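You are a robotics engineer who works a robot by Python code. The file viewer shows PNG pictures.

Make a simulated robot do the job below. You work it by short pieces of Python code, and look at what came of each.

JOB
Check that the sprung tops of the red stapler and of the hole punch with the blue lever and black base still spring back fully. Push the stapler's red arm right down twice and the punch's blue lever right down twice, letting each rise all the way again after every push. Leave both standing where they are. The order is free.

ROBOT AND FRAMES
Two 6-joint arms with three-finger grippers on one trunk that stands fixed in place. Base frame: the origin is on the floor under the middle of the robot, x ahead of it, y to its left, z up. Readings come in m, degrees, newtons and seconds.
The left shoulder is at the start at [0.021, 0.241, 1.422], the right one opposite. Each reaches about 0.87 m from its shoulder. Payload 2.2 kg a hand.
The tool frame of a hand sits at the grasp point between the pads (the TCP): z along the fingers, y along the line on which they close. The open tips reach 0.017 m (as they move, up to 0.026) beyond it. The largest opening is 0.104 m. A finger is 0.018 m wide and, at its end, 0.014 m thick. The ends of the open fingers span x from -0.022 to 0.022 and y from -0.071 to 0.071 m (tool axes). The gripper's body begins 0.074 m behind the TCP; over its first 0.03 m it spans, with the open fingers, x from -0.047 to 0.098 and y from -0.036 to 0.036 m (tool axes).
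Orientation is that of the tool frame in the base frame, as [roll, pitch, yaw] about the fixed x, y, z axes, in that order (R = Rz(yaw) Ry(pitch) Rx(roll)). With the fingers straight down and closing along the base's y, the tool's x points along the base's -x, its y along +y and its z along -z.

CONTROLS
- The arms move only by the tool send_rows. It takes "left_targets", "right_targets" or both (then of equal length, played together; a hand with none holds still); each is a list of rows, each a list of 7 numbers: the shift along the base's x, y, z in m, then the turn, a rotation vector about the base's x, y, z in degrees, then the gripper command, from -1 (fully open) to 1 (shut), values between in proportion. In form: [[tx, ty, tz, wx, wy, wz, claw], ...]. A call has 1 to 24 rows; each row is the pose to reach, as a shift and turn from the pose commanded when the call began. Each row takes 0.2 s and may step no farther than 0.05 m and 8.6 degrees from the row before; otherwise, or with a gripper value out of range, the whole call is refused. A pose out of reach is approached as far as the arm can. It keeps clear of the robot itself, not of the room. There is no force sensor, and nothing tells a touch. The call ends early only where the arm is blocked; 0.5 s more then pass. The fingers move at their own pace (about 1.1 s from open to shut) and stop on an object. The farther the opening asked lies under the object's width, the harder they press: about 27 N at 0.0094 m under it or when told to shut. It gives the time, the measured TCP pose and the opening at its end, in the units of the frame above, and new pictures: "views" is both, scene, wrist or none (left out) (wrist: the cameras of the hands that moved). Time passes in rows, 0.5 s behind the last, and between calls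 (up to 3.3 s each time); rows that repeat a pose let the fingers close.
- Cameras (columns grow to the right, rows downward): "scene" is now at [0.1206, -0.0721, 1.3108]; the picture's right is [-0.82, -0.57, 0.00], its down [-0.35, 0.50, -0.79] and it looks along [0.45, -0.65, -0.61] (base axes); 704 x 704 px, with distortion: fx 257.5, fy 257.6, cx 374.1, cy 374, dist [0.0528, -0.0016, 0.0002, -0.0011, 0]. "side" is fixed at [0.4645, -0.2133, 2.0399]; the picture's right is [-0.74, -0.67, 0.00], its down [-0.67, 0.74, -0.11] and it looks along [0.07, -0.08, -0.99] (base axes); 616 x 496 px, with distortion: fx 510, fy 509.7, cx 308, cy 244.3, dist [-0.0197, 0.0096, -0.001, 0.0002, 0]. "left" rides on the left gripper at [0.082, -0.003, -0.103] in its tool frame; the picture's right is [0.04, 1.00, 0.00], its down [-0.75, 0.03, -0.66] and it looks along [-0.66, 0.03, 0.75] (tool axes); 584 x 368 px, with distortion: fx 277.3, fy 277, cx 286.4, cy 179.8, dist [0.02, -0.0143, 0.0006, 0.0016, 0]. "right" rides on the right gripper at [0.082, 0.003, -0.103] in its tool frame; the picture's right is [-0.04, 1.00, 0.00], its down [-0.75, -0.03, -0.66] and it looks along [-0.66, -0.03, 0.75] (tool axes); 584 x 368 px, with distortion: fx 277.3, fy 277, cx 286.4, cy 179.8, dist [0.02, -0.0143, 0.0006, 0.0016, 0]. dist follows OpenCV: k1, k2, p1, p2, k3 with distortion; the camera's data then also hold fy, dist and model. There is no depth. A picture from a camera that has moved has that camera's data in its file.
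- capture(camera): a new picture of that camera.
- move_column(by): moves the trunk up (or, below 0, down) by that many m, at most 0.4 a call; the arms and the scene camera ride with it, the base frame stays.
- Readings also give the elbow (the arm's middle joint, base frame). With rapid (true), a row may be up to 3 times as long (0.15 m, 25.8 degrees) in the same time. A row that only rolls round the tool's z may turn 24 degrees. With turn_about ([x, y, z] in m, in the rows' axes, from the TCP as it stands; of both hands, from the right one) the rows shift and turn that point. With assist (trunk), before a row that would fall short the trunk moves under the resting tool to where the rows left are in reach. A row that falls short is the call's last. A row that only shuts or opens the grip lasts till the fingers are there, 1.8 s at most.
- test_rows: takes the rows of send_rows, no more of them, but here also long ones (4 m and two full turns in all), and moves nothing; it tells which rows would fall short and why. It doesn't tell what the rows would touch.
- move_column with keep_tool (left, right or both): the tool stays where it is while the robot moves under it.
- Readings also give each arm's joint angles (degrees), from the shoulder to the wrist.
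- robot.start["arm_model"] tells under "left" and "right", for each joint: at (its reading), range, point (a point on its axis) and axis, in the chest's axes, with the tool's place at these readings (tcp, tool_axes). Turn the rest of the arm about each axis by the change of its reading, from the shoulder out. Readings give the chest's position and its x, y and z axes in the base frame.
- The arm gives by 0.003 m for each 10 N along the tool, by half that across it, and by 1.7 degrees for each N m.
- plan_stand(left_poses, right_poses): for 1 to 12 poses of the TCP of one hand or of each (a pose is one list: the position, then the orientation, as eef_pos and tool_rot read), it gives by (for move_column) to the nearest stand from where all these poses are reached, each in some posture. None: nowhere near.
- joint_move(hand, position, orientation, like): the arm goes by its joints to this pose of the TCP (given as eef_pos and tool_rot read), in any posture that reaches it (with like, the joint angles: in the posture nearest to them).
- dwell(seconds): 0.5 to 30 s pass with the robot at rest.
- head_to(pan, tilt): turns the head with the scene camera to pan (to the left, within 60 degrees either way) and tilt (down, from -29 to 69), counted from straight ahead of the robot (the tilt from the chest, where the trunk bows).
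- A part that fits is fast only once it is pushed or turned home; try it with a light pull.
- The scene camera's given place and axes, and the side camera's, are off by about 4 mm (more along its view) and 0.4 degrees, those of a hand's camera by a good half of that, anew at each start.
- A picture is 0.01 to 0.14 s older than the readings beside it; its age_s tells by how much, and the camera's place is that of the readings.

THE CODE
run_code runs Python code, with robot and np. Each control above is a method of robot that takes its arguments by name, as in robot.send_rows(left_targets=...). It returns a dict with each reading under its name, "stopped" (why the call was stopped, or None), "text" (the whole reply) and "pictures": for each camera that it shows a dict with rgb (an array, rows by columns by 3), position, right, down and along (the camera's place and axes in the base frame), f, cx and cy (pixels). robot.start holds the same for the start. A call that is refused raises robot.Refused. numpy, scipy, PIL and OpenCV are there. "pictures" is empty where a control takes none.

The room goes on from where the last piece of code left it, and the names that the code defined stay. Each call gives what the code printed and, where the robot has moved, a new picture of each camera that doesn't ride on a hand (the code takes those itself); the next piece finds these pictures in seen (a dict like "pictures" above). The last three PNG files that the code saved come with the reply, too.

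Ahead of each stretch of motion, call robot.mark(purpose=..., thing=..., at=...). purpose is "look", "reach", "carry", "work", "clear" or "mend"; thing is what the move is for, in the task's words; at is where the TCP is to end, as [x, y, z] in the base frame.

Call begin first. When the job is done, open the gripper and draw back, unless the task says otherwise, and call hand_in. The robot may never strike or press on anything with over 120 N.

Request:
begin()

```text
The code runs in /workdir/runs/start0.
t: 0.0
left_eef_pos: [0.6149, 0.2418, 1.1104]
left_tool_rot: [-180.0, 0.1, 180.0]
left_gripper_width: 0.1041
left_joint angles: [51.8, 0.0, 0.0, 60.3, 0.0, -111.9, 0.0]
left_elbow: [0.3095, 0.2403, 1.2324]
right_eef_pos: [0.3525, -0.5328, 1.1107]
right_tool_rot: [179.9, 0.0, 179.9]
right_gripper_width: 0.1041
right_joint angles: [-21.6, 96.2, 0.0, 104.5, 90.2, -67.4, 15.8]
right_elbow: [0.0603, -0.5818, 1.4459]
trunk travel left (down, up): [-0.614, 0.128]
chest position: [0.0005, -0.0008, 1.422]
chest axes: [[1.0, 0.0, -0.0039], [0.0, 1.0, 0.0002], [0.0039, -0.0002, 1.0]]
head pan, tilt: [-55.3, 37.7]
at 0 s; pictures: scene, side
```

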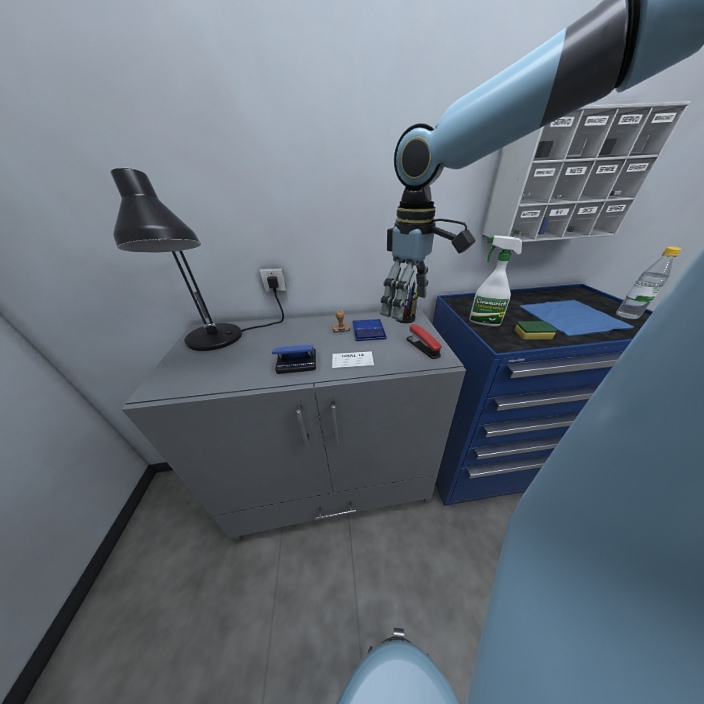

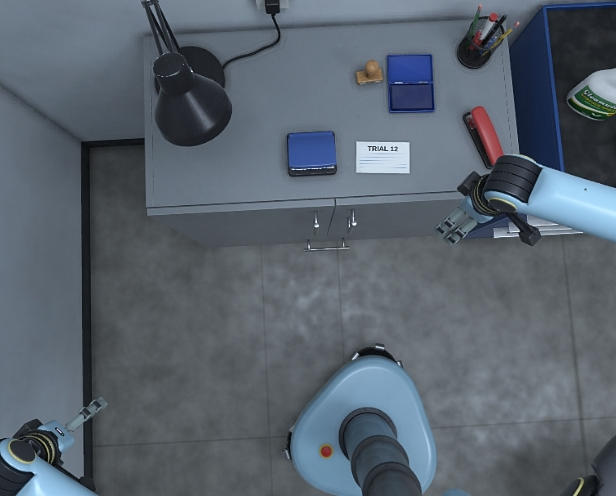

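```python
import json, cv2
from PIL import Image
s=robot.start
for k,v in s.items():
    if k not in('pictures','text'): print(k,v)
for c,p in s['pictures'].items():
    print(c,{k:v for k,v in p.items() if k!='rgb'})
def crop(p,box,sc,name):
    im=Image.fromarray(p['rgb']).crop(box)
    im=im.resize((int(im.width*sc),int(im.height*sc)),Image.BICUBIC); im.save(name)
crop(s['pictures']['scene'],(250,280,470,400),5,'a.png')
crop(s['pictures']['side'],(260,0,560,220),4,'b.png')
r=robot.capture(camera='right')
print(r.keys())
Image.fromarray(r['pictures']['right']['rgb']).resize((1168,736),Image.BICUBIC).save('c.png')
print({k:v for k,v in r['pictures']['right'].items() if k!='rgb'})
```

```text
stopped None
t 0.0
left_eef_pos [0.6149, 0.2418, 1.1104]
left_tool_rot [-180.0, 0.1, 180.0]
left_gripper_width 0.1041
left_joint angles [51.8, 0.0, 0.0, 60.3, 0.0, -111.9, 0.0]
left_elbow [0.3095, 0.2403, 1.2324]
right_eef_pos [0.3525, -0.5328, 1.1107]
right_tool_rot [179.9, 0.0, 179.9]
right_gripper_width 0.1041
right_joint angles [-21.6, 96.2, 0.0, 104.5, 90.2, -67.4, 15.8]
right_elbow [0.0603, -0.5818, 1.4459]
trunk travel left (down, up) [-0.614, 0.128]
chest position [0.0005, -0.0008, 1.422]
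chest axes [[1.0, 0.0, -0.0039], [0.0, 1.0, 0.0002], [0.0039, -0.0002, 1.0]]
head pan, tilt [-55.3, 37.7]
arm_model {'left': {'at': [51.83, -0.02, 0.0, 60.27, -0.03, -111.91, -0.03], 'range': [[-66.0, 170.0], [-23.0, 147.0], [0.0, 0.0], [2.0, 144.0], [-164.0, 164.0], [-115.0, 115.0], [-172.0, 172.0]], 'point': [[0.0195, 0.1704, 0.0002], [0.0195, 0.2414, 0.0002], [0.1004, 0.2414, -0.0634], [0.3082, 0.2413, -0.1878], [0.4135, 0.2413, -0.1778], [0.6131, 0.2412, -0.0967], [0.6133, 0.2413, -0.1517]], 'axis': [[0.0, -1.0, 0.0002], [0.6176, 0.0001, 0.7865], [0.0, 0.0, 0.0], [-0.0002, -1.0, 0.0003], [-0.9264, 0.0001, -0.3767], [0.0, -1.0, -0.0002], [-0.0038, -0.0002, 1.0]], 'slides': [False, False, False, False, False, False, False], 'tcp': [0.6139, 0.2413, -0.3089], 'tool_axes': [[-1.0, 0.0005, -0.0038], [0.0005, 1.0, 0.0002], [0.0038, 0.0002, -1.0]]}, 'right': {'at': [-21.57, 96.15, 0.0, 104.55, 90.15, -67.4, 15.76], 'range': [[-66.0, 170.0], [-23.0, 147.0], [0.0, 0.0], [2.0, 144.0], [-164.0, 164.0], [-115.0, 115.0], [-172.0, 172.0]], 'point': [[0.0195, -0.17, 0.0003], [0.0195, -0.241, 0.0003], [0.0235, -0.3433, 0.0106], [0.0613, -0.5822, 0.0234], [0.1598, -0.5861, -0.0151], [0.3516, -0.5324, -0.0971], [0.3518, -0.5324, -0.1521]], 'axis': [[0.0, -1.0, 0.0002], [-0.9301, 0.0001, 0.3673], [0.0, 0.0, 0.0], [0.3652, 0.1073, 0.9247], [0.8904, 0.2496, -0.3806], [0.2707, -0.9627, 0.0019], [0.0043, -0.0008, -1.0]], 'slides': [False, False, False, False, False, False, False], 'tcp': [0.3525, -0.5325, -0.3092], 'tool_axes': [[-1.0, 0.0009, -0.0043], [0.0009, 1.0, -0.0008], [0.0043, -0.0008, -1.0]]}}
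scene {'position': array([ 0.1206, -0.0721,  1.3108]), 'right': array([-8.224e-01, -5.689e-01,  2.000e-04]), 'down': array([-0.3486,  0.5035, -0.7905]), 'along': array([ 0.4496, -0.6502, -0.6124]), 'f': 257.5, 'cx': 374.1, 'cy': 374.0, 'fy': 257.6, 'dist': array([ 0.0528, -0.0016,  0.0002, -0.0011,  0.    ]), 'model': 'radial', 'age_s': 0.089}
right {'position': array([ 0.271 , -0.5298,  1.2139]), 'right': array([0.0413, 0.9992, 0.0017]), 'down': array([ 0.753 , -0.0324,  0.6573]), 'along': array([ 0.6568, -0.0258, -0.7536]), 'f': 277.3, 'cx': 286.4, 'cy': 179.8, 'fy': 277.0, 'dist': array([ 0.02  , -0.0143,  0.0006,  0.0016,  0.    ]), 'model': 'radial', 'age_s': 0.074}
left {'position': array([0.5323, 0.2372, 1.214 ]), 'right': array([-3.970e-02,  9.992e-01,  2.000e-04]), 'down': array([0.7544, 0.0297, 0.6557]), 'along': array([ 0.6552,  0.0262, -0.755 ]), 'f': 277.3, 'cx': 286.4, 'cy': 179.8, 'fy': 277.0, 'dist': array([ 0.02  , -0.0143,  0.0006,  0.0016,  0.    ]), 'model': 'radial', 'age_s': 0.088}
side {'position': array([ 0.4645, -0.2133,  2.0399]), 'right': array([-0.7435, -0.6687,  0.    ]), 'down': array([-0.665 ,  0.7394, -0.1056]), 'along': array([ 0.0706, -0.0785, -0.9944]), 'f': 510.0, 'cx': 308.0, 'cy': 244.3, 'fy': 509.7, 'dist': array([-0.0197,  0.0096, -0.001 ,  0.0002,  0.    ]), 'model': 'radial', 'age_s': 0.089}
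dict_keys(['stopped', 'text', 'taken', 'pictures'])
{'position': array([ 0.271 , -0.5298,  1.2139]), 'right': array([0.0413, 0.9992, 0.0017]), 'down': array([ 0.753 , -0.0324,  0.6573]), 'along': array([ 0.6568, -0.0258, -0.7536]), 'f': 277.3, 'cx': 286.4, 'cy': 179.8, 'fy': 277.0, 'dist': array([ 0.02  , -0.0143,  0.0006,  0.0016,  0.    ]), 'model': 'radial', 'age_s': 0.074}
at 0 s; pictures: a.png, b.png, c.png
```

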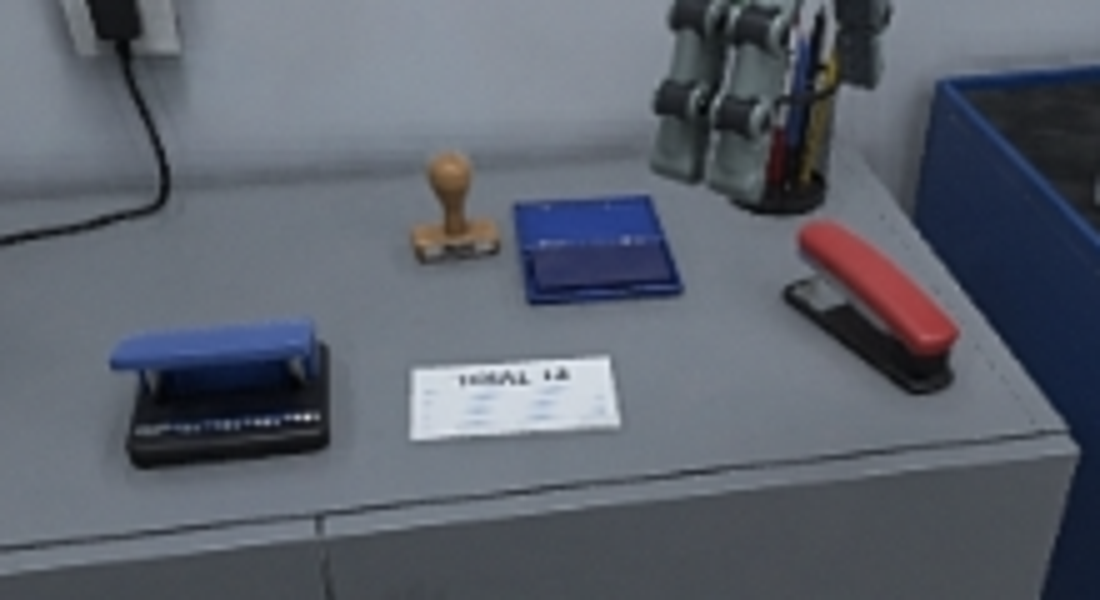

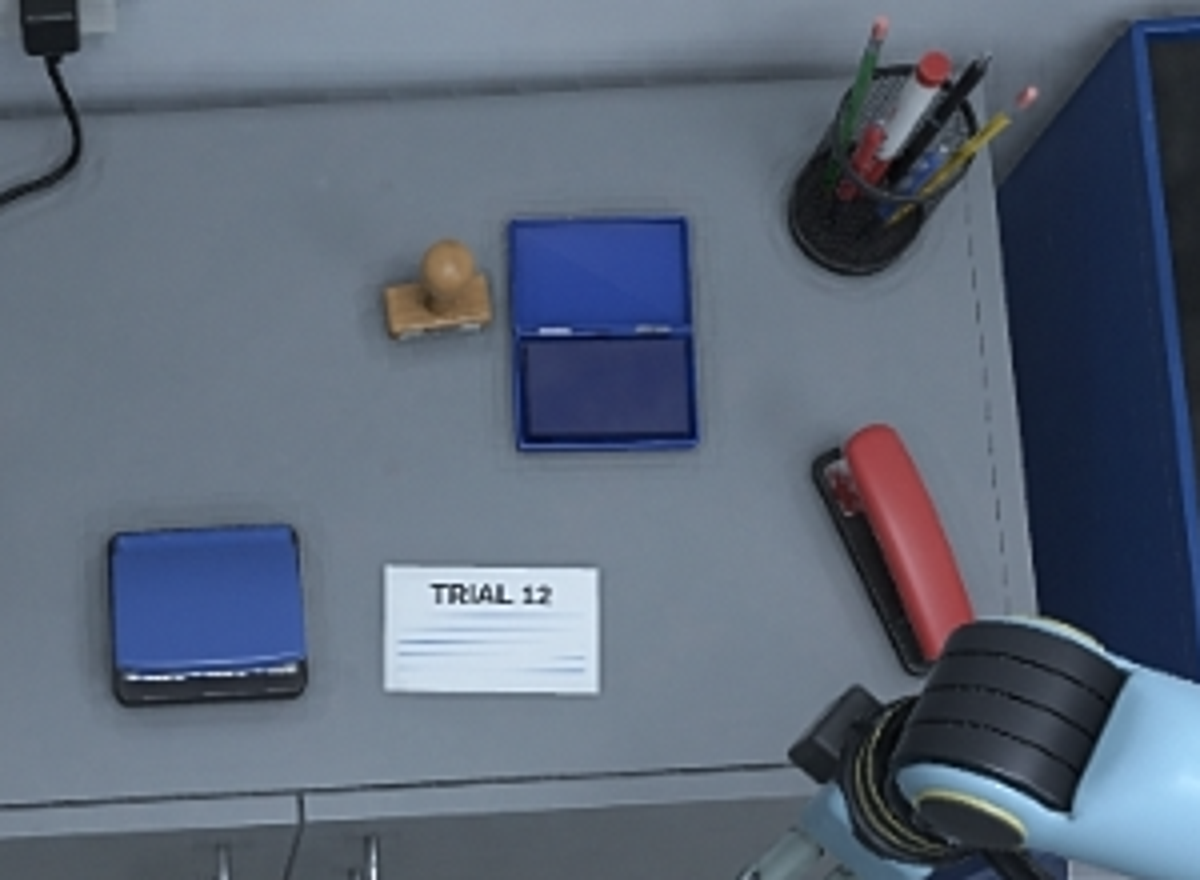

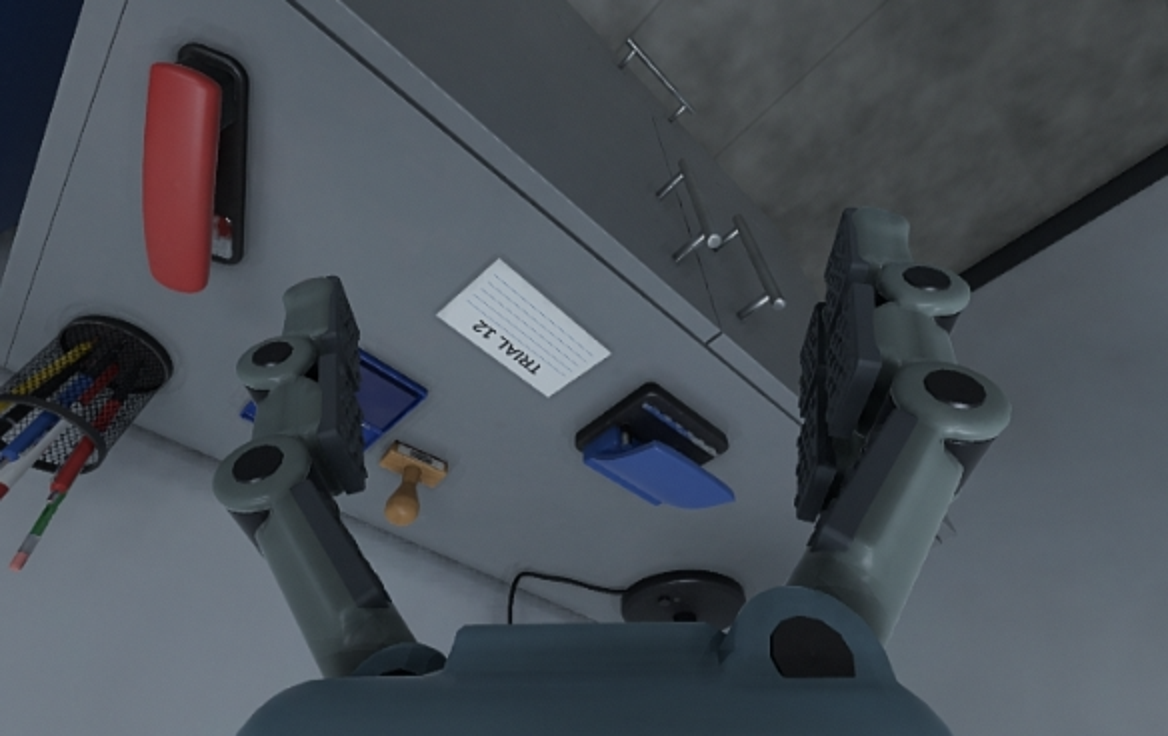

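```python
def K(p): return np.array([[p['f'],0,p['cx']],[0,p.get('fy',p['f']),p['cy']],[0,0,1.]])
def Rm(p): return np.array([p['right'],p['down'],p['along']])
def ray(p,uv):
    x=cv2.undistortPoints(np.array([[uv]],float),K(p),np.array(p['dist'],float))[0,0]
    d=Rm(p).T@np.array([x[0],x[1],1]); return np.array(p['position']),d/np.linalg.norm(d)
def proj(p,X):
    X=np.atleast_2d(np.array(X,float)); c=(X-p['position'])@Rm(p).T
    return cv2.projectPoints(c,np.zeros(3),np.zeros(3),K(p),np.array(p['dist'],float))[0][:,0]
def onz(p,uv,z):
    o,d=ray(p,uv); return o+d*(z-o[2])/d[2]
def tri(obs):
    A=np.zeros((3,3));b=np.zeros(3)
    for p,uv in obs:
        o,d=ray(p,uv);M=np.eye(3)-np.outer(d,d);A+=M;b+=M@o
    X=np.linalg.solve(A,b)
    return X.round(4),[ (proj(p,X)[0]-uv).round(1) for p,uv in obs]
from PIL import ImageDraw
def zoom(p,box,sc,name=None,pts=None,step=10,gain=1.0):
    a=np.clip(p['rgb'].astype(float)*gain,0,255).astype(np.uint8)
    im=Image.fromarray(a).crop(box)
    im=im.resize((int(im.width*sc),int(im.height*sc)),Image.BICUBIC)
    d=ImageDraw.Draw(im)
    for x in range((box[0]//step+1)*step,box[2],step):
        X=(x-box[0]+.5)*sc; d.line([(X,0),(X,8)],fill='yellow'); d.text((X+2,8),str(x),fill='yellow')
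    for y in range((box[1]//step+1)*step,box[3],step):
        Y=(y-box[1]+.5)*sc; d.line([(0,Y),(8,Y)],fill='yellow'); d.text((10,Y-5),str(y),fill='yellow')
    if pts is not None:
        for u,v in pts:
            X=(u-box[0]+.5)*sc;Y=(v-box[1]+.5)*sc
            d.ellipse([X-3,Y-3,X+3,Y+3],outline='lime')
    if name: im.save(name)
    return im
S0=s['pictures']['scene'];D0=s['pictures']['side'];R0=r['pictures']['right']
def hcat(ims,name):
    W=sum(i.width for i in ims);H=max(i.height for i in ims)
    o=Image.new('RGB',(W,H));x=0
    for i in ims:o.paste(i,(x,0));x+=i.width
    o.save(name)
hcat([zoom(S0,(262,335,326,385),10,gain=1.4),zoom(D0,(280,122,344,182),10,gain=1.4)],'a.png')
zoom(R0,(275,180,380,265),10,'b.png',gain=1.6)
hcat([zoom(S0,(398,315,450,365),10,gain=1.4),zoom(D0,(455,100,510,175),9,gain=1.4),zoom(R0,(60,10,135,155),5,gain=1.6)],'c.png')
# card corners
print(tri([(S0,(332,353.5)),(D0,(356,141)),(R0,(275,198))]))
print(tri([(S0,(371.5,350.8)),(D0,(409.3,141.6)),(R0,(218,156.5))]))
print(tri([(S0,(373.6,365)),(D0,(409.5,173)),(R0,(249.5,128.7))]))
print(tri([(S0,(332,367.8)),(D0,(356,172.4)),(R0,(305,176))]))
```

```text
(array([ 0.6283, -0.5668,  0.8548]), [array([-0.3,  0.1]), array([-0. ,  0.7]), array([-1.1,  0.5])])
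(array([ 0.5325, -0.6517,  0.8542]), [array([-0.2,  0.4]), array([0.2, 0.6]), array([-1. ,  1.2])])
(array([ 0.4831, -0.5939,  0.853 ]), [array([0.1, 0. ]), array([-0.2,  0.4]), array([-0.7,  0.5])])
(array([ 0.5782, -0.5109,  0.8531]), [array([-0.3, -0. ]), array([0.2, 0.3]), array([-0.4,  0. ])])
at 0 s; pictures: a.png, b.png, c.png
```

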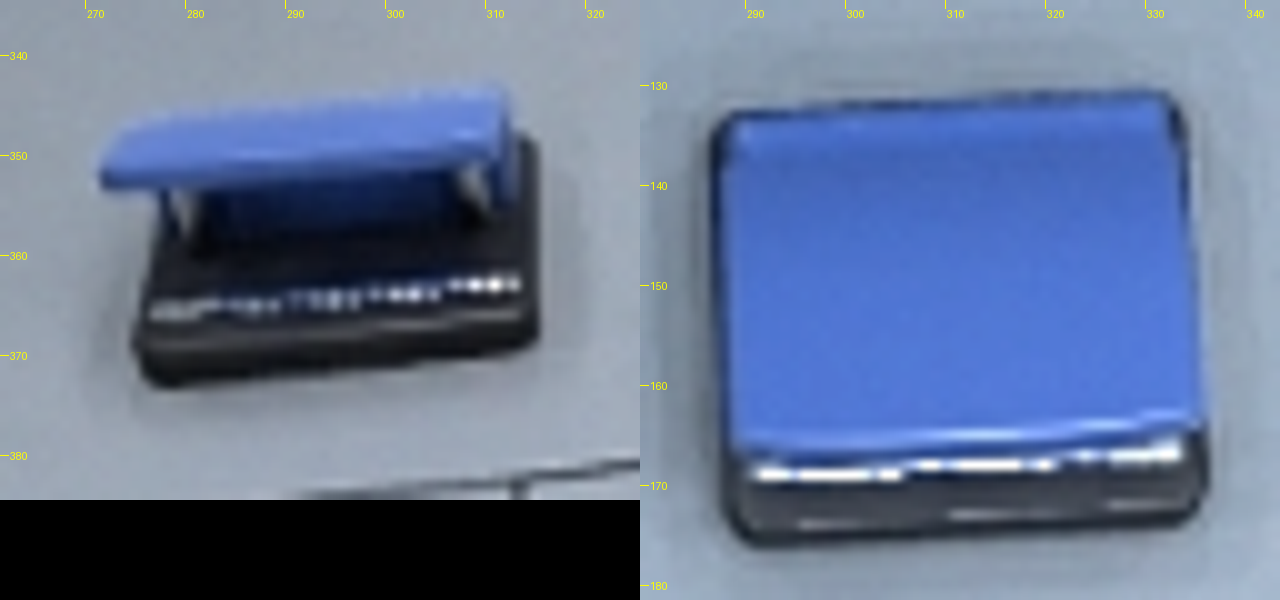

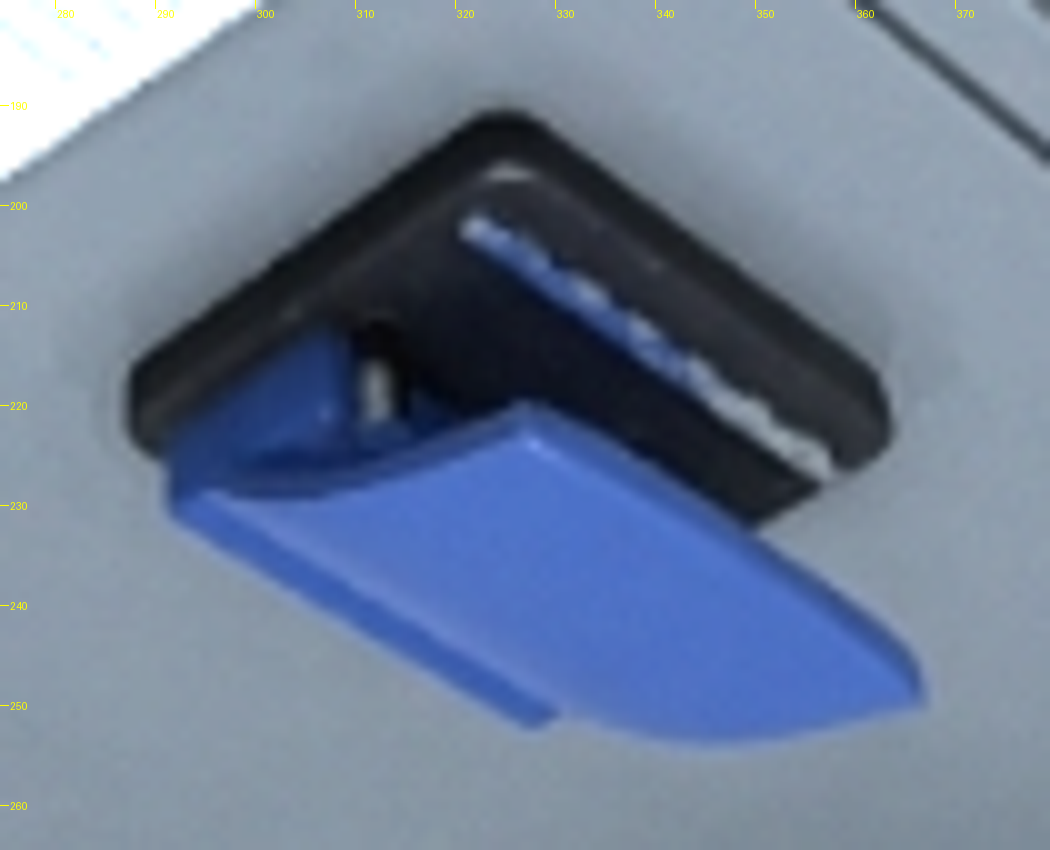

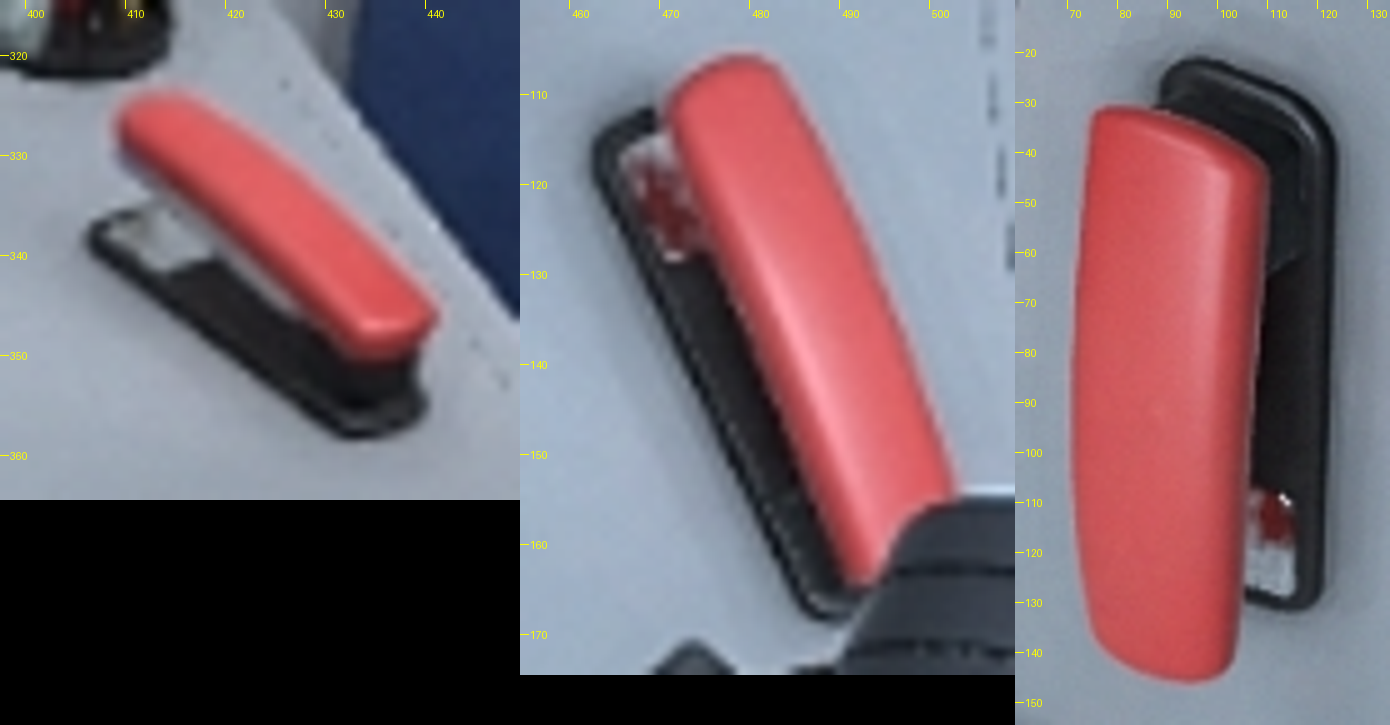

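```python
np.set_printoptions(precision=4,suppress=True)
print('punch front R',tri([(S0,(310.5,348.3)),(D0,(334.5,163)),(R0,(327.7,223.3))]))
print('punch front L',tri([(S0,(272,351)),(D0,(289,165.7)),(R0,(366.5,249.3))]))
print('punch rear R lever',tri([(D0,(333,135.5)),(R0,(295,229))]))
print('punch rear R top',tri([(D0,(332,131.5)),(R0,(292,231))]))
print('punch rear L top',tri([(D0,(289,133.5)),(R0,(328,252))]))
print('base front R',tri([(S0,(314,365.5)),(D0,(334.5,171)),(R0,(325.3,196.5))]))
print('base front R bottom',onz(R0,(325,190.5),.853),onz(S0,(315,368.5),.853),onz(D0,(335.5,173.5),.853))
print('base front L bottom',onz(R0,(363,218),.853),onz(S0,(276.5,373),.853),onz(D0,(289,176),.853))
print('base rear R bottom',onz(R0,(287,217),.853))
print('stapler tip',tri([(S0,(412.5,324.5)),(D0,(476,107.5)),(R0,(89,144))]))
print('stapler rear near',tri([(S0,(434.5,347.3)),(R0,(102,44))]))
print('stapler rear far',tri([(S0,(440.5,345)),(R0,(77,33))]))
print('stapler base front near',tri([(S0,(406.5,338)),(D0,(463,116)),(R0,(119,130))]))
print('stapler base rear near',tri([(S0,(432,358)),(D0,(486,168)),(R0,(121,33))]))
print(onz(R0,(91,21),.853),onz(R0,(123,34),.853),onz(R0,(121,128),.853))
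# mid outline rays
for uv in [(88,40),(88,60),(88,80),(88,100),(88,120),(88,140)]:
    print(uv,[onz(R0,uv,z) for z in (0.9,0.91,0.92)])
```

```text
punch front R (array([ 0.6209, -0.478 ,  0.9227]), [array([-0.7,  0.1]), array([0.6, 0.2]), array([-0.6,  0.1])])
punch front L (array([ 0.6924, -0.4056,  0.9248]), [array([-0.6,  0.3]), array([ 0.7, -0.1]), array([-0.2,  0.3])])
punch rear R lever (array([ 0.6725, -0.5307,  0.8912]), [array([-0.1,  0.3]), array([-0.3,  0.2])])
punch rear R top (array([ 0.6809, -0.5367,  0.8891]), [array([-0.2,  0.4]), array([-0.5,  0.2])])
punch rear L top (array([ 0.7521, -0.4663,  0.8881]), [array([-0.2,  0.5]), array([-0.5,  0.3])])
base front R (array([ 0.6162, -0.4763,  0.8662]), [array([-0.5,  0. ]), array([0.4, 0.4]), array([-0.7,  0.2])])
base front R bottom [ 0.6138 -0.4743  0.853 ] [ 0.6164 -0.4801  0.853 ] [ 0.6134 -0.4765  0.853 ]
base front L bottom [ 0.6912 -0.3965  0.853 ] [ 0.6915 -0.4014  0.853 ] [ 0.6914 -0.3981  0.853 ]
base rear R bottom [ 0.6821 -0.545   0.853 ]
stapler tip (array([ 0.4671, -0.7993,  0.9056]), [array([-0.5,  0.4]), array([1. , 0.2]), array([-0.4,  0.9])])
stapler rear near (array([ 0.3502, -0.73  ,  0.893 ]), [array([0.4, 0.1]), array([0.9, 1.2])])
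stapler rear far (array([ 0.3386, -0.7491,  0.8956]), [array([0.7, 0.1]), array([1.6, 2. ])])
stapler base front near (array([ 0.4774, -0.7869,  0.8556]), [array([-0.1,  0.5]), array([0.5, 0.3]), array([-0.5,  1.5])])
stapler base rear near (array([ 0.3523, -0.7281,  0.8521]), [array([0.1, 0.6]), array([1.3, 0.5]), array([1.3, 4. ])])
[ 0.334  -0.7565  0.853 ] [ 0.349  -0.7255  0.853 ] [ 0.4733 -0.7825  0.853 ]
(88, 40) [array([ 0.3429, -0.7388,  0.9   ]), array([ 0.3406, -0.7321,  0.91  ]), array([ 0.3383, -0.7255,  0.92  ])]
(88, 60) [array([ 0.3625, -0.749 ,  0.9   ]), array([ 0.3596, -0.742 ,  0.91  ]), array([ 0.3567, -0.735 ,  0.92  ])]
(88, 80) [array([ 0.3841, -0.7601,  0.9   ]), array([ 0.3805, -0.7528,  0.91  ]), array([ 0.3769, -0.7455,  0.92  ])]
(88, 100) [array([ 0.4077, -0.7724,  0.9   ]), array([ 0.4034, -0.7647,  0.91  ]), array([ 0.399, -0.757,  0.92 ])]
(88, 120) [array([ 0.4339, -0.786 ,  0.9   ]), array([ 0.4287, -0.7779,  0.91  ]), array([ 0.4235, -0.7697,  0.92  ])]
(88, 140) [array([ 0.463 , -0.8011,  0.9   ]), array([ 0.4569, -0.7925,  0.91  ]), array([ 0.4508, -0.7839,  0.92  ])]
at 0 s; pictures: none, as the robot has not moved
```

```python
from scipy.spatial.transform import Rotation as Rot
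def Rdown(yaw,lean=0,leandir=0):
    R=Rot.from_euler('z',yaw,degrees=True)*Rot.from_euler('xyz',[180,0,180],degrees=True)
    # lean: fingers point outward along leandir
    ax=np.array([np.sin(np.radians(leandir)),-np.cos(np.radians(leandir)),0])
    return Rot.from_rotvec(ax*np.radians(lean))*R
def eul(R): return R.as_euler('xyz',degrees=True).round(2).tolist()
for lean in (0,10,20,30):
    for nm,ps in (('stap',[[0.452,-0.791,z]+eul(Rdown(65,lean,-50)) for z in (0.90,0.97)]),('punch',[[0.663,-0.448,z]+eul(Rdown(45,lean,-20)) for z in (0.89,0.98)])):
        try:
            o=robot.plan_stand(right_poses=ps); print(lean,nm,o['text'])
        except Exception as e: print(lean,nm,e)
print(Rdown(65,20,-50).as_matrix())
```

```text
0 stap by: None
0 punch by: None
10 stap by: None
10 punch by: -0.3
20 stap by: -0.3
20 punch by: -0.3
30 stap by: -0.3
30 punch by: -0.3
[[-0.439  -0.8712  0.2198]
 [-0.8868  0.3807 -0.262 ]
 [ 0.1445 -0.31   -0.9397]]
at 0 s; pictures: scene, side
```

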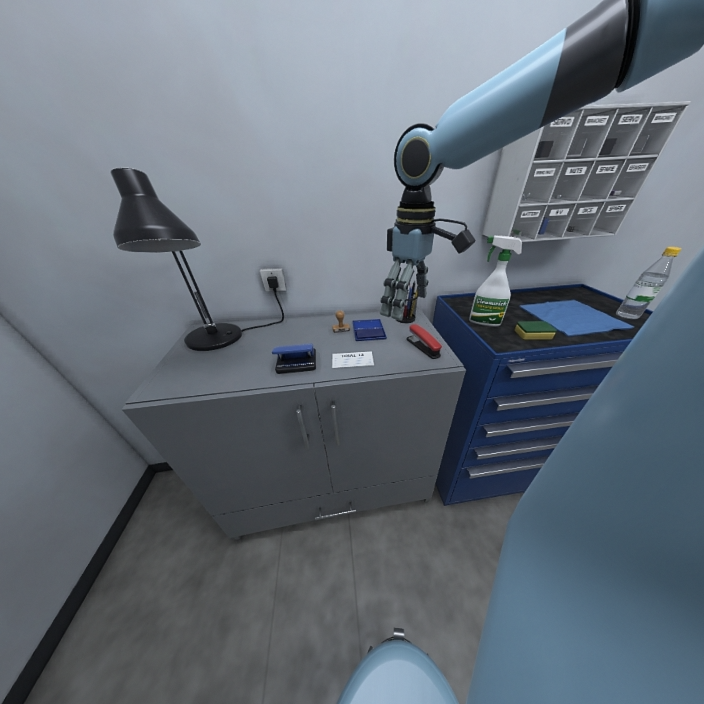

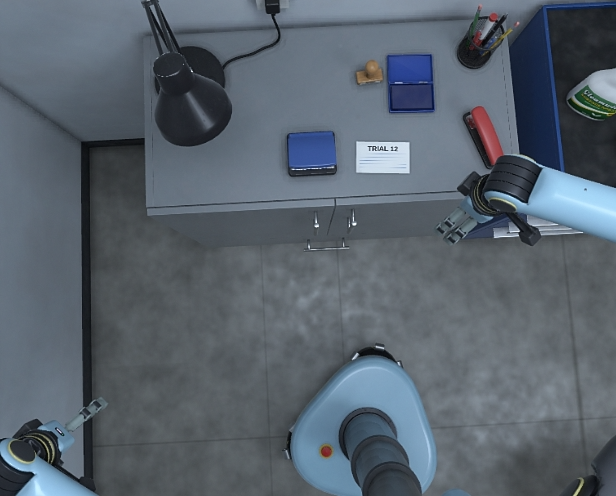

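```python
from scipy.ndimage import map_coordinates
def redness(p):
    a=p['rgb'].astype(float); return (a[...,0]-0.5*(a[...,1]+a[...,2]))
def blueness(p):
    a=p['rgb'].astype(float); return (a[...,2]-a[...,0])
us=np.array([np.cos(np.radians(-24.6)),np.sin(np.radians(-24.6)),0]); vs=np.array([-us[1],us[0],0])
Os=np.array([0.341,-0.741,0])
g=np.stack(np.meshgrid(np.arange(-0.02,0.17,0.002),np.arange(-0.03,0.03,0.001),np.arange(0.86,0.94,0.001),indexing='ij'),-1)
P=Os+g[...,0:1]*us+g[...,1:2]*vs+g[...,2:3]*np.array([0,0,1])
ok=np.ones(g.shape[:3],bool)
for p,th in((S0,25),(D0,30),(R0,20)):
    uv=proj(p,P.reshape(-1,3)); v=map_coordinates(redness(p),[uv[:,1],uv[:,0]],order=1)
    m=v>th
    if p is D0: m|=(uv[:,1]>153)&(uv[:,0]>492)
    ok&=m.reshape(ok.shape)
for i in range(0,g.shape[0],3):
    if ok[i].any():
        q=g[i][ok[i]]; print(round(g[i,0,0,0],3),'v',q[:,1].min().round(3),q[:,1].max().round(3),'z',q[:,2].min().round(3),q[:,2].max().round(3), 'mean',q[:,1:].mean(0))
ims=[Image.fromarray((ok[i].T[::-1]*255).astype(np.uint8)).resize((240,320),Image.NEAREST).convert('RGB') for i in (20,40,60,70,75)]
hcat(ims,'a.png')
```

```text
-0.02 v 0.024 0.029 z 0.925 0.93 mean [0.0273 0.9274]
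-0.014 v 0.011 0.029 z 0.912 0.932 mean [0.0225 0.9197]
-0.008 v 0.001 0.029 z 0.899 0.933 mean [0.0179 0.9123]
-0.002 v -0.006 0.029 z 0.886 0.934 mean [0.0135 0.9055]
0.004 v -0.013 0.029 z 0.879 0.936 mean [0.0104 0.9017]
0.01 v -0.019 0.029 z 0.873 0.937 mean [0.0075 0.8988]
0.016 v -0.025 0.029 z 0.868 0.938 mean [0.0051 0.8967]
0.022 v -0.029 0.029 z 0.863 0.939 mean [0.0036 0.895 ]
0.028 v -0.03 0.029 z 0.86 0.939 mean [0.0022 0.8941]
0.034 v -0.03 0.029 z 0.86 0.939 mean [0.0018 0.8946]
0.04 v -0.03 0.029 z 0.86 0.939 mean [0.0014 0.8951]
0.046 v -0.03 0.029 z 0.86 0.939 mean [0.001  0.8957]
0.052 v -0.03 0.029 z 0.86 0.939 mean [0.0006 0.8963]
0.058 v -0.03 0.029 z 0.86 0.939 mean [0.0002 0.8968]
0.064 v -0.03 0.029 z 0.86 0.939 mean [-0.0001  0.8973]
0.07 v -0.03 0.029 z 0.86 0.939 mean [-0.0003  0.8976]
0.076 v -0.03 0.029 z 0.86 0.939 mean [-0.0006  0.8979]
0.082 v -0.03 0.029 z 0.86 0.939 mean [-0.001   0.8982]
0.088 v -0.03 0.029 z 0.86 0.939 mean [-0.0013  0.8984]
0.094 v -0.03 0.029 z 0.86 0.937 mean [-0.0017  0.8983]
0.1 v -0.03 0.029 z 0.86 0.935 mean [-0.0023  0.898 ]
0.106 v -0.03 0.027 z 0.86 0.931 mean [-0.0032  0.8972]
0.112 v -0.03 0.024 z 0.86 0.927 mean [-0.0043  0.896 ]
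0.118 v -0.03 0.021 z 0.86 0.923 mean [-0.0056  0.8948]
0.124 v -0.03 0.018 z 0.86 0.919 mean [-0.0069  0.8932]
0.13 v -0.03 0.015 z 0.86 0.915 mean [-0.0084  0.8914]
0.136 v -0.03 0.012 z 0.86 0.91 mean [-0.0105  0.8883]
0.142 v -0.03 0.007 z 0.86 0.903 mean [-0.0124  0.8842]
0.148 v -0.03 -0.008 z 0.86 0.88 mean [-0.0201  0.871 ]
at 0 s; pictures: a.png
```

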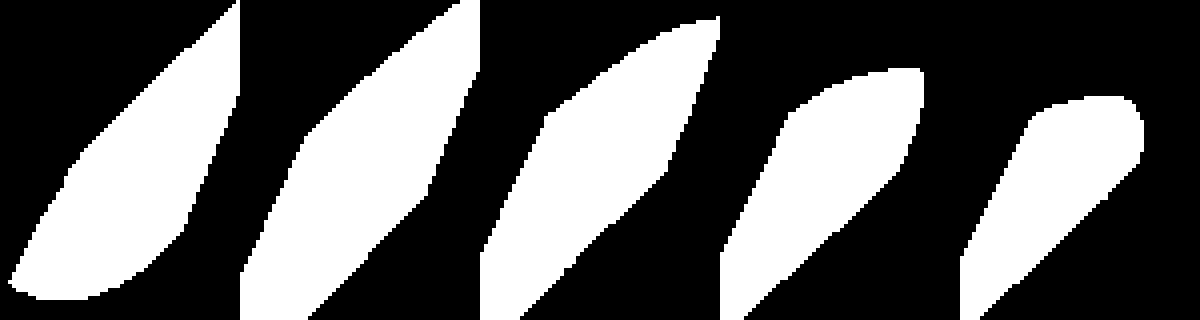

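```python
from scipy.optimize import least_squares
am=s['arm_model']['right']
def fk(q,chest=np.array([0.0005,-0.0008,1.422]),full=False):
    R=np.eye(3);t=np.zeros(3);pts=[]
    for i in range(7):
        pts.append(R@np.array(am['point'][i])+t+chest)
        a=np.array(am['axis'][i])
        if np.linalg.norm(a)<.5: continue
        Ri=Rot.from_rotvec(a/np.linalg.norm(a)*np.radians(q[i]-am['at'][i])).as_matrix();p=np.array(am['point'][i])
        t=R@(p-Ri@p)+t;R=R@Ri
    X=R@np.array(am['tcp'])+t+chest; A=R@np.array(am['tool_axes']).T
    return (X,A,pts) if full else (X,A)
idx=[0,1,3,4,5,6]
def ik(X,R,by,q0=None):
    q0=np.array(am['at'] if q0 is None else q0,float)
    ch=np.array([0.0005,-0.0008,1.422+by])
    def f(x):
        q=q0.copy();q[idx]=x;p,A=fk(q,ch)
        return np.r_[(p-X)*1000,Rot.from_matrix(A@R.as_matrix().T).as_rotvec()*200]
    rg=np.array(am['range'])[idx]
    o=least_squares(f,q0[idx],bounds=(rg[:,0],rg[:,1]));q=q0.copy();q[idx]=o.x
    return q.round(1),round(float(np.linalg.norm(o.fun)),1)
for by in (0,-.1,-.2,-.25,-.3): print('keep',by,ik(np.array([0.3525,-0.5328,1.1107]),Rdown(0),by))
for by in (-.25,-.3,-.33):
  for lean,ld in ((14,-45),(17,-35),(17,-25),(20,-25),(24,-25)):
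    print('stap',by,lean,ld,[ik(np.array([0.452,-0.791,z]),Rdown(65,lean,ld),by) for z in (0.90,0.96)])
  for lean,ld in ((6,-20),(10,-20),(10,-45),(14,-45)):
    print('punch',by,lean,ld,[ik(np.array([0.663,-0.448,z]),Rdown(45,lean,ld),by) for z in (0.90,0.97)])
for lean in (12,14,16,18):
    print(lean,robot.plan_stand(right_poses=[[0.452,-0.791,z]+eul(Rdown(65,lean,-25)) for z in (0.90,0.96)])['text'])
print('front edge',onz(D0,(147,215),.853),onz(D0,(460,199),.853))
print('wall',onz(D0,(88,400),0),onz(D0,(88,150),0))
print('pen cup',onz(D0,(474,54),.853),tri([(D0,(516.5,24)),(R0,(0,250))])[0])
```

```text
keep 0 (array([-23.3,  97.8,   0. , 104.4,  91.4, -65.6,  15.7]), 0.0)
keep -0.1 (array([  0. ,  90. ,   0. , 105.3,  90.2, -91.7,  15.3]), 8.0)
keep -0.2 (array([  9.9,  98.2,   0. , 104.4, 100.4, -97.6,  14.3]), 0.0)
keep -0.25 (array([  6.3, 111.2,   0. , 101.1, 112. , -92.3,  10.3]), 0.0)
keep -0.3 (array([  4.9, 120.4,   0. ,  96.5, 120.8, -91.7,   5.6]), 0.0)
stap -0.25 14 -45 [(array([ -66. ,  123. ,    0. ,   41.5,  157.4,  -48.3, -109.2]), 9.1), (array([ -62.9,  124.2,    0. ,   34.9,  156.8,  -58.7, -110.3]), 0.0)]
stap -0.25 17 -35 [(array([ -66. ,  121.9,    0. ,   41.4,  161.4,  -46.4, -112.6]), 3.4), (array([ -57.2,  121.5,    0. ,   40.8,  153.6,  -53.6, -109.6]), 0.0)]
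stap -0.25 17 -25 [(array([ -65.7,  121.1,    0. ,   41.2,  164. ,  -47.1, -114.7]), 6.5), (array([ -59.2,  121.3,    0. ,   37.8,  159.6,  -55.8, -113.6]), 0.0)]
stap -0.25 20 -25 [(array([ -64. ,  119.9,    0. ,   43.3,  164. ,  -43.9, -115.8]), 2.5), (array([ -53.6,  119. ,    0. ,   43.8,  153.9,  -50.6, -111.2]), 0.0)]
stap -0.25 24 -25 [(array([ -60. ,  117.5,    0. ,   47.9,  161.1,  -38.5, -115.6]), 0.0), (array([ -47.1,  115.7,    0. ,   50.3,  146.2,  -44.8, -107.7]), 0.0)]
punch -0.25 6 -20 [(array([-55.7, 147. ,   0. ,  76.4, 164. , -25.7, -63.1]), 96.8), (array([-49.5, 147. ,   0. ,  74.9, 164. , -33.6, -63. ]), 91.2)]
punch -0.25 10 -20 [(array([-55.7, 147. ,   0. ,  77.4, 164. , -22.4, -63.4]), 90.0), (array([-49.4, 147. ,   0. ,  76. , 164. , -30.3, -63.3]), 84.3)]
punch -0.25 10 -45 [(array([-56.2, 147. ,   0. ,  76.2, 164. , -23.9, -64.3]), 96.8), (array([-49.9, 147. ,   0. ,  74.8, 164. , -31.9, -64.2]), 92.2)]
punch -0.25 14 -45 [(array([-56.4, 147. ,   0. ,  76.8, 164. , -21.1, -65. ]), 94.0), (array([-50. , 147. ,   0. ,  75.4, 164. , -29.2, -64.9]), 90.0)]
stap -0.3 14 -45 [(array([ -64.4,  124.3,    0. ,   34.7,  158.1,  -57.7, -110.7]), 0.0), (array([ -56.8,  124.7,    0. ,   33.7,  152.4,  -64.3, -109.3]), 0.0)]
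stap -0.3 17 -35 [(array([ -58.9,  121.6,    0. ,   40.7,  155.1,  -52.6, -110.2]), 0.0), (array([ -50.6,  121.9,    0. ,   40. ,  148.7,  -59.3, -107.9]), 0.0)]
stap -0.3 17 -25 [(array([ -60.9,  121.4,    0. ,   37.6,  161.2,  -54.8, -114.2]), 0.0), (array([ -52.6,  121.7,    0. ,   36.9,  154.3,  -61.3, -111.5]), 0.0)]
stap -0.3 20 -25 [(array([ -55.4,  119.1,    0. ,   43.7,  155.6,  -49.6, -112. ]), 0.0), (array([ -46.5,  119.3,    0. ,   43.2,  148.2,  -56.3, -108.7]), 0.0)]
stap -0.3 24 -25 [(array([ -49. ,  115.8,    0. ,   50.1,  148.1,  -43.7, -108.7]), 0.0), (array([ -39.4,  115.9,    0. ,   50. ,  139.9,  -51. , -104.8]), 0.0)]
punch -0.3 6 -20 [(array([-51.2, 147. ,   0. ,  75.4, 164. , -31.4, -63. ]), 92.1), (array([-45.2, 147. ,   0. ,  73.7, 164. , -38.8, -62.9]), 91.1)]
punch -0.3 10 -20 [(array([-51.2, 147. ,   0. ,  76.4, 164. , -28.1, -63.3]), 85.2), (array([-45. , 147. ,   0. ,  74.7, 164. , -35.7, -63.2]), 84.2)]
punch -0.3 10 -45 [(array([-51.7, 147. ,   0. ,  75.2, 164. , -29.6, -64.2]), 92.8), (array([-45.5, 147. ,   0. ,  73.5, 164. , -37.2, -64.1]), 92.7)]
punch -0.3 14 -45 [(array([-51.8, 147. ,   0. ,  75.8, 164. , -26.9, -64.9]), 90.5), (array([-45.2, 147. ,   0. ,  74.8, 162.6, -34. , -63.7]), 90.7)]
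stap -0.33 14 -45 [(array([ -60. ,  124.3,    0. ,   34.8,  154.6,  -60.8, -109.7]), 0.0), (array([ -54.8,  125.5,    0. ,   31.2,  151.6,  -68.2, -109.7]), 0.0)]
stap -0.33 17 -35 [(array([ -54.2,  121.5,    0. ,   40.8,  151.2,  -55.8, -108.7]), 0.0), (array([ -48.1,  122.8,    0. ,   38.2,  147.5,  -63. , -107.9]), 0.0)]
stap -0.33 17 -25 [(array([ -56.2,  121.3,    0. ,   37.8,  157. ,  -57.8, -112.5]), 0.0), (array([ -50.2,  122.6,    0. ,   34.9,  153.1,  -65.1, -111.3]), 0.0)]
stap -0.33 20 -25 [(array([ -50.4,  118.9,    0. ,   43.9,  151.1,  -52.8, -109.9]), 0.0), (array([ -43.7,  120.2,    0. ,   41.7,  146.8,  -60. , -108.3]), 0.0)]
stap -0.33 24 -25 [(array([ -43.6,  115.5,    0. ,   50.5,  143. ,  -47.3, -106.2]), 0.0), (array([ -36.3,  116.8,    0. ,   48.9,  138.5,  -54.7, -104.3]), 0.0)]
punch -0.33 6 -20 [(array([-48.6, 147. ,   0. ,  74.7, 164. , -34.6, -63. ]), 90.9), (array([-42.6, 147. ,   0. ,  72.9, 164. , -41.8, -62.8]), 92.6)]
punch -0.33 10 -20 [(array([-48.5, 147. ,   0. ,  75.7, 164. , -31.5, -63.3]), 84.0), (array([-42.4, 147. ,   0. ,  73.9, 164. , -38.7, -63.2]), 85.6)]
punch -0.33 10 -45 [(array([-49. , 147. ,   0. ,  74.5, 164. , -33. , -64.2]), 92.1), (array([-43. , 147. ,   0. ,  72.7, 164. , -40.2, -64.1]), 94.4)]
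punch -0.33 14 -45 [(array([-49.1, 147. ,   0. ,  75.1, 164. , -30.3, -64.9]), 89.9), (array([-42.3, 147. ,   0. ,  74.6, 161.7, -36.6, -63. ]), 92.4)]
12 by: None
14 by: None
16 by: None
18 by: -0.3
front edge [ 0.8776 -0.1046  0.853 ] [ 0.3534 -0.6276  0.853 ]
wall [0.8394 0.6587 0.    ] [ 1.5441 -0.0586  0.    ]
pen cup [ 0.5599 -0.9264  0.853 ] [ 0.5351 -0.9137  1.0211]
at 0 s; pictures: scene, side
```

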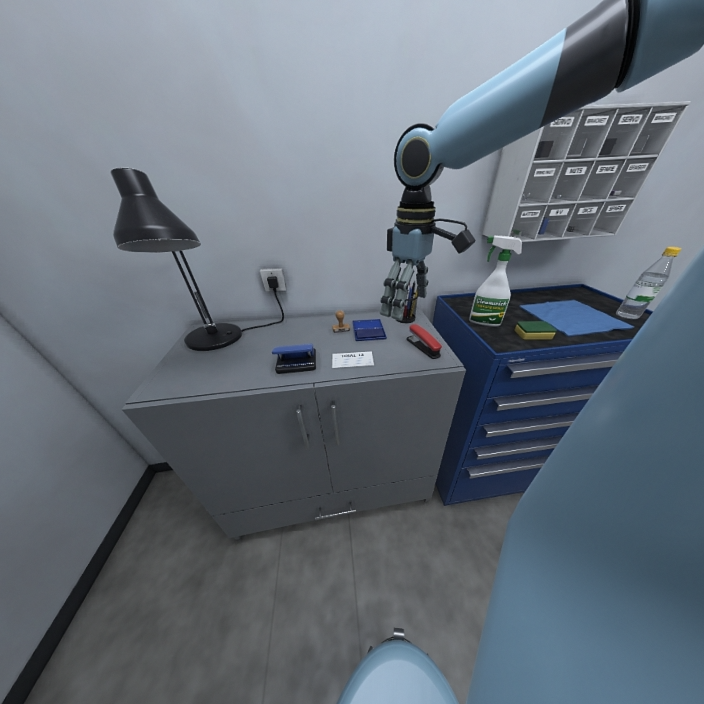

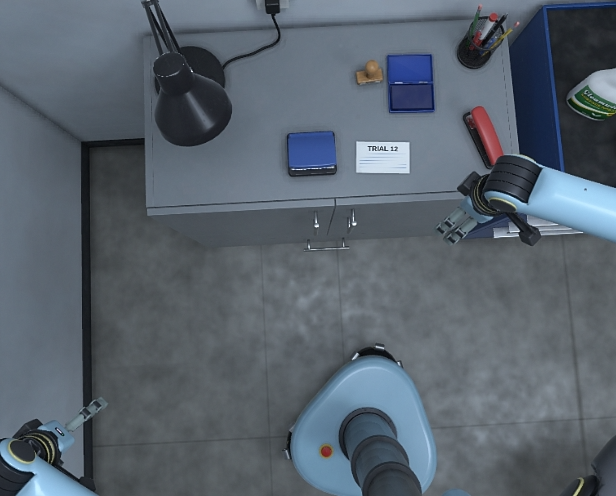

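```python
qA=[60,40,0,40,30,-90,0]
for by in (-.25,-.28):
  for lean,ld in ((14,-45),(16,-40),(18,-35),(18,-25)):
    print('stap',by,lean,ld,[ik(np.array([0.452,-0.791,z]),Rdown(65,lean,ld),by,qA) for z in (0.90,0.97)])
  for lean,ld in ((6,-20),(8,-30),(10,-45)):
    print('punch',by,lean,ld,[ik(np.array([0.663,-0.448,z]),Rdown(45,lean,ld),by,qA) for z in (0.90,0.98)])
P0=np.array(s['right_eef_pos']);Rc=Rot.from_euler('xyz',s['right_tool_rot'],degrees=True)
def row(P,R,g,P0,R0): return list(np.array(P)-P0)+list(np.degrees((R*R0.inv()).as_rotvec()))+[g]
up=np.array([0,0,.28])
print(robot.test_rows(right_targets=[row(P0+up,Rc,-1,P0,Rc)])['text'])
print(robot.test_rows(right_targets=[row(P0+up,Rc,-1,P0,Rc),row(np.array([0.452,-0.791,.97])+up,Rdown(65,18,-35),1,P0,Rc),row(np.array([0.452,-0.791,.90])+up,Rdown(65,18,-35),1,P0,Rc),row(np.array([0.452,-0.791,.98])+up,Rdown(65,18,-35),1,P0,Rc),row(np.array([0.663,-0.448,.98])+up,Rdown(45,10,-35),1,P0,Rc)])['text'])
print(robot.test_rows(right_targets=[row(np.array([0.663,-0.448,.98])+up,Rdown(45,10,-35),1,P0,Rc)])['text'])
```

```text
stap -0.25 14 -45 [(array([  55. ,   54.8,    0. ,   31.9,   28.2,  -84.8, -109.5]), 0.0), (array([  62.3,   55.8,    0. ,   34.9,   23.7,  -93. , -110.2]), 0.0)]
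stap -0.25 16 -40 [(array([  50. ,   56.3,    0. ,   36.9,   33.6,  -84.1, -107.5]), 0.0), (array([  57.6,   57.5,    0. ,   39.5,   29.3,  -92.4, -108.1]), 0.0)]
stap -0.25 18 -35 [(array([  45.8,   57.9,    0. ,   40.5,   38.8,  -82.7, -105.9]), 0.0), (array([  53.5,   59.2,    0. ,   43. ,   34.8,  -91.2, -106.3]), 0.0)]
stap -0.25 18 -25 [(array([  47.8,   58.2,    0. ,   37.3,   41. ,  -82.5, -108.2]), 0.0), (array([  55.4,   59.5,    0. ,   40. ,   36.7,  -90.9, -108. ]), 0.0)]
punch -0.25 6 -20 [(array([ 70.8,  18.1,   0. ,  26.9,   5.6, -92.6, -61.3]), 0.0), (array([  76.6,   18.3,    0. ,   29.9,    4. , -101.1,  -61.6]), 0.0)]
punch -0.25 8 -30 [(array([ 67.3,  17.9,   0. ,  33.6,   4.9, -94.1, -60.4]), 0.0), (array([  73.6,   18.1,    0. ,   35.8,    3.3, -102.4,  -61.1]), 0.0)]
punch -0.25 10 -45 [(array([ 65.8,  17. ,   0. ,  36.5,   1.9, -94.6, -59.8]), 0.0), (array([  72.2,   17.2,    0. ,   38.7,    0.4, -102.8,  -60.9]), 0.0)]
stap -0.28 14 -45 [(array([  57.3,   55.5,    0. ,   34. ,   26.9,  -88.6, -109.4]), 0.0), (array([  67.3,   55.5,    0. ,   34.2,   20.1,  -95.8, -111.4]), 0.0)]
stap -0.28 16 -40 [(array([  52.5,   57.1,    0. ,   38.7,   32.4,  -87.9, -107.4]), 0.0), (array([  62.6,   57.2,    0. ,   39. ,   25.8,  -95.5, -109.3]), 0.0)]
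stap -0.28 18 -35 [(array([  48.4,   58.8,    0. ,   42.2,   37.7,  -86.4, -105.7]), 0.0), (array([  58.5,   59. ,    0. ,   42.6,   31.4,  -94.5, -107.4]), 0.0)]
stap -0.28 18 -25 [(array([  50.3,   59.1,    0. ,   39.1,   39.8,  -86.2, -107.7]), 0.0), (array([  60.5,   59.3,    0. ,   39.6,   33.1,  -94.2, -108.9]), 0.0)]
punch -0.28 6 -20 [(array([ 72.3,  18.3,   0. ,  29.3,   5.2, -96.4, -61.3]), 0.0), (array([  80.2,   18.2,    0. ,   28.2,    2.9, -102.9,  -62. ]), 0.0)]
punch -0.28 8 -30 [(array([ 69.2,  18. ,   0. ,  35.4,   4.5, -97.7, -60.6]), 0.0), (array([  77. ,   18. ,    0. ,   34.6,    2.3, -104.4,  -61.5]), 0.0)]
punch -0.28 10 -45 [(array([ 67.8,  17.2,   0. ,  38.2,   1.5, -98.1, -60.1]), 0.0), (array([  75.5,   17.1,    0. ,   37.6,   -0.6, -104.9,  -61.5]), 0.0)]
right hand would fall short: row 1 (row 1: the arm can't take that pose from this posture; short by 0.272 m and 0.0 degrees; another posture of the arm reaches the last pose; with assist the robot looks for a place from which the rows are in reach)
right hand would fall short: row 1, 2, 5 (row 1: the arm can't take that pose from this posture; short by 0.272 m and 0.0 degrees; another posture of the arm reaches the last pose; with assist the robot looks for a place from which the rows are in reach)
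right hand would fall short: row 1 (row 1: joint 2 at its end (1 is at the shoulder); short by 0.161 m and 20.0 degrees; another posture of the arm reaches the last pose; with assist the robot looks for a place from which the rows are in reach)
at 0 s; pictures: scene, side
```

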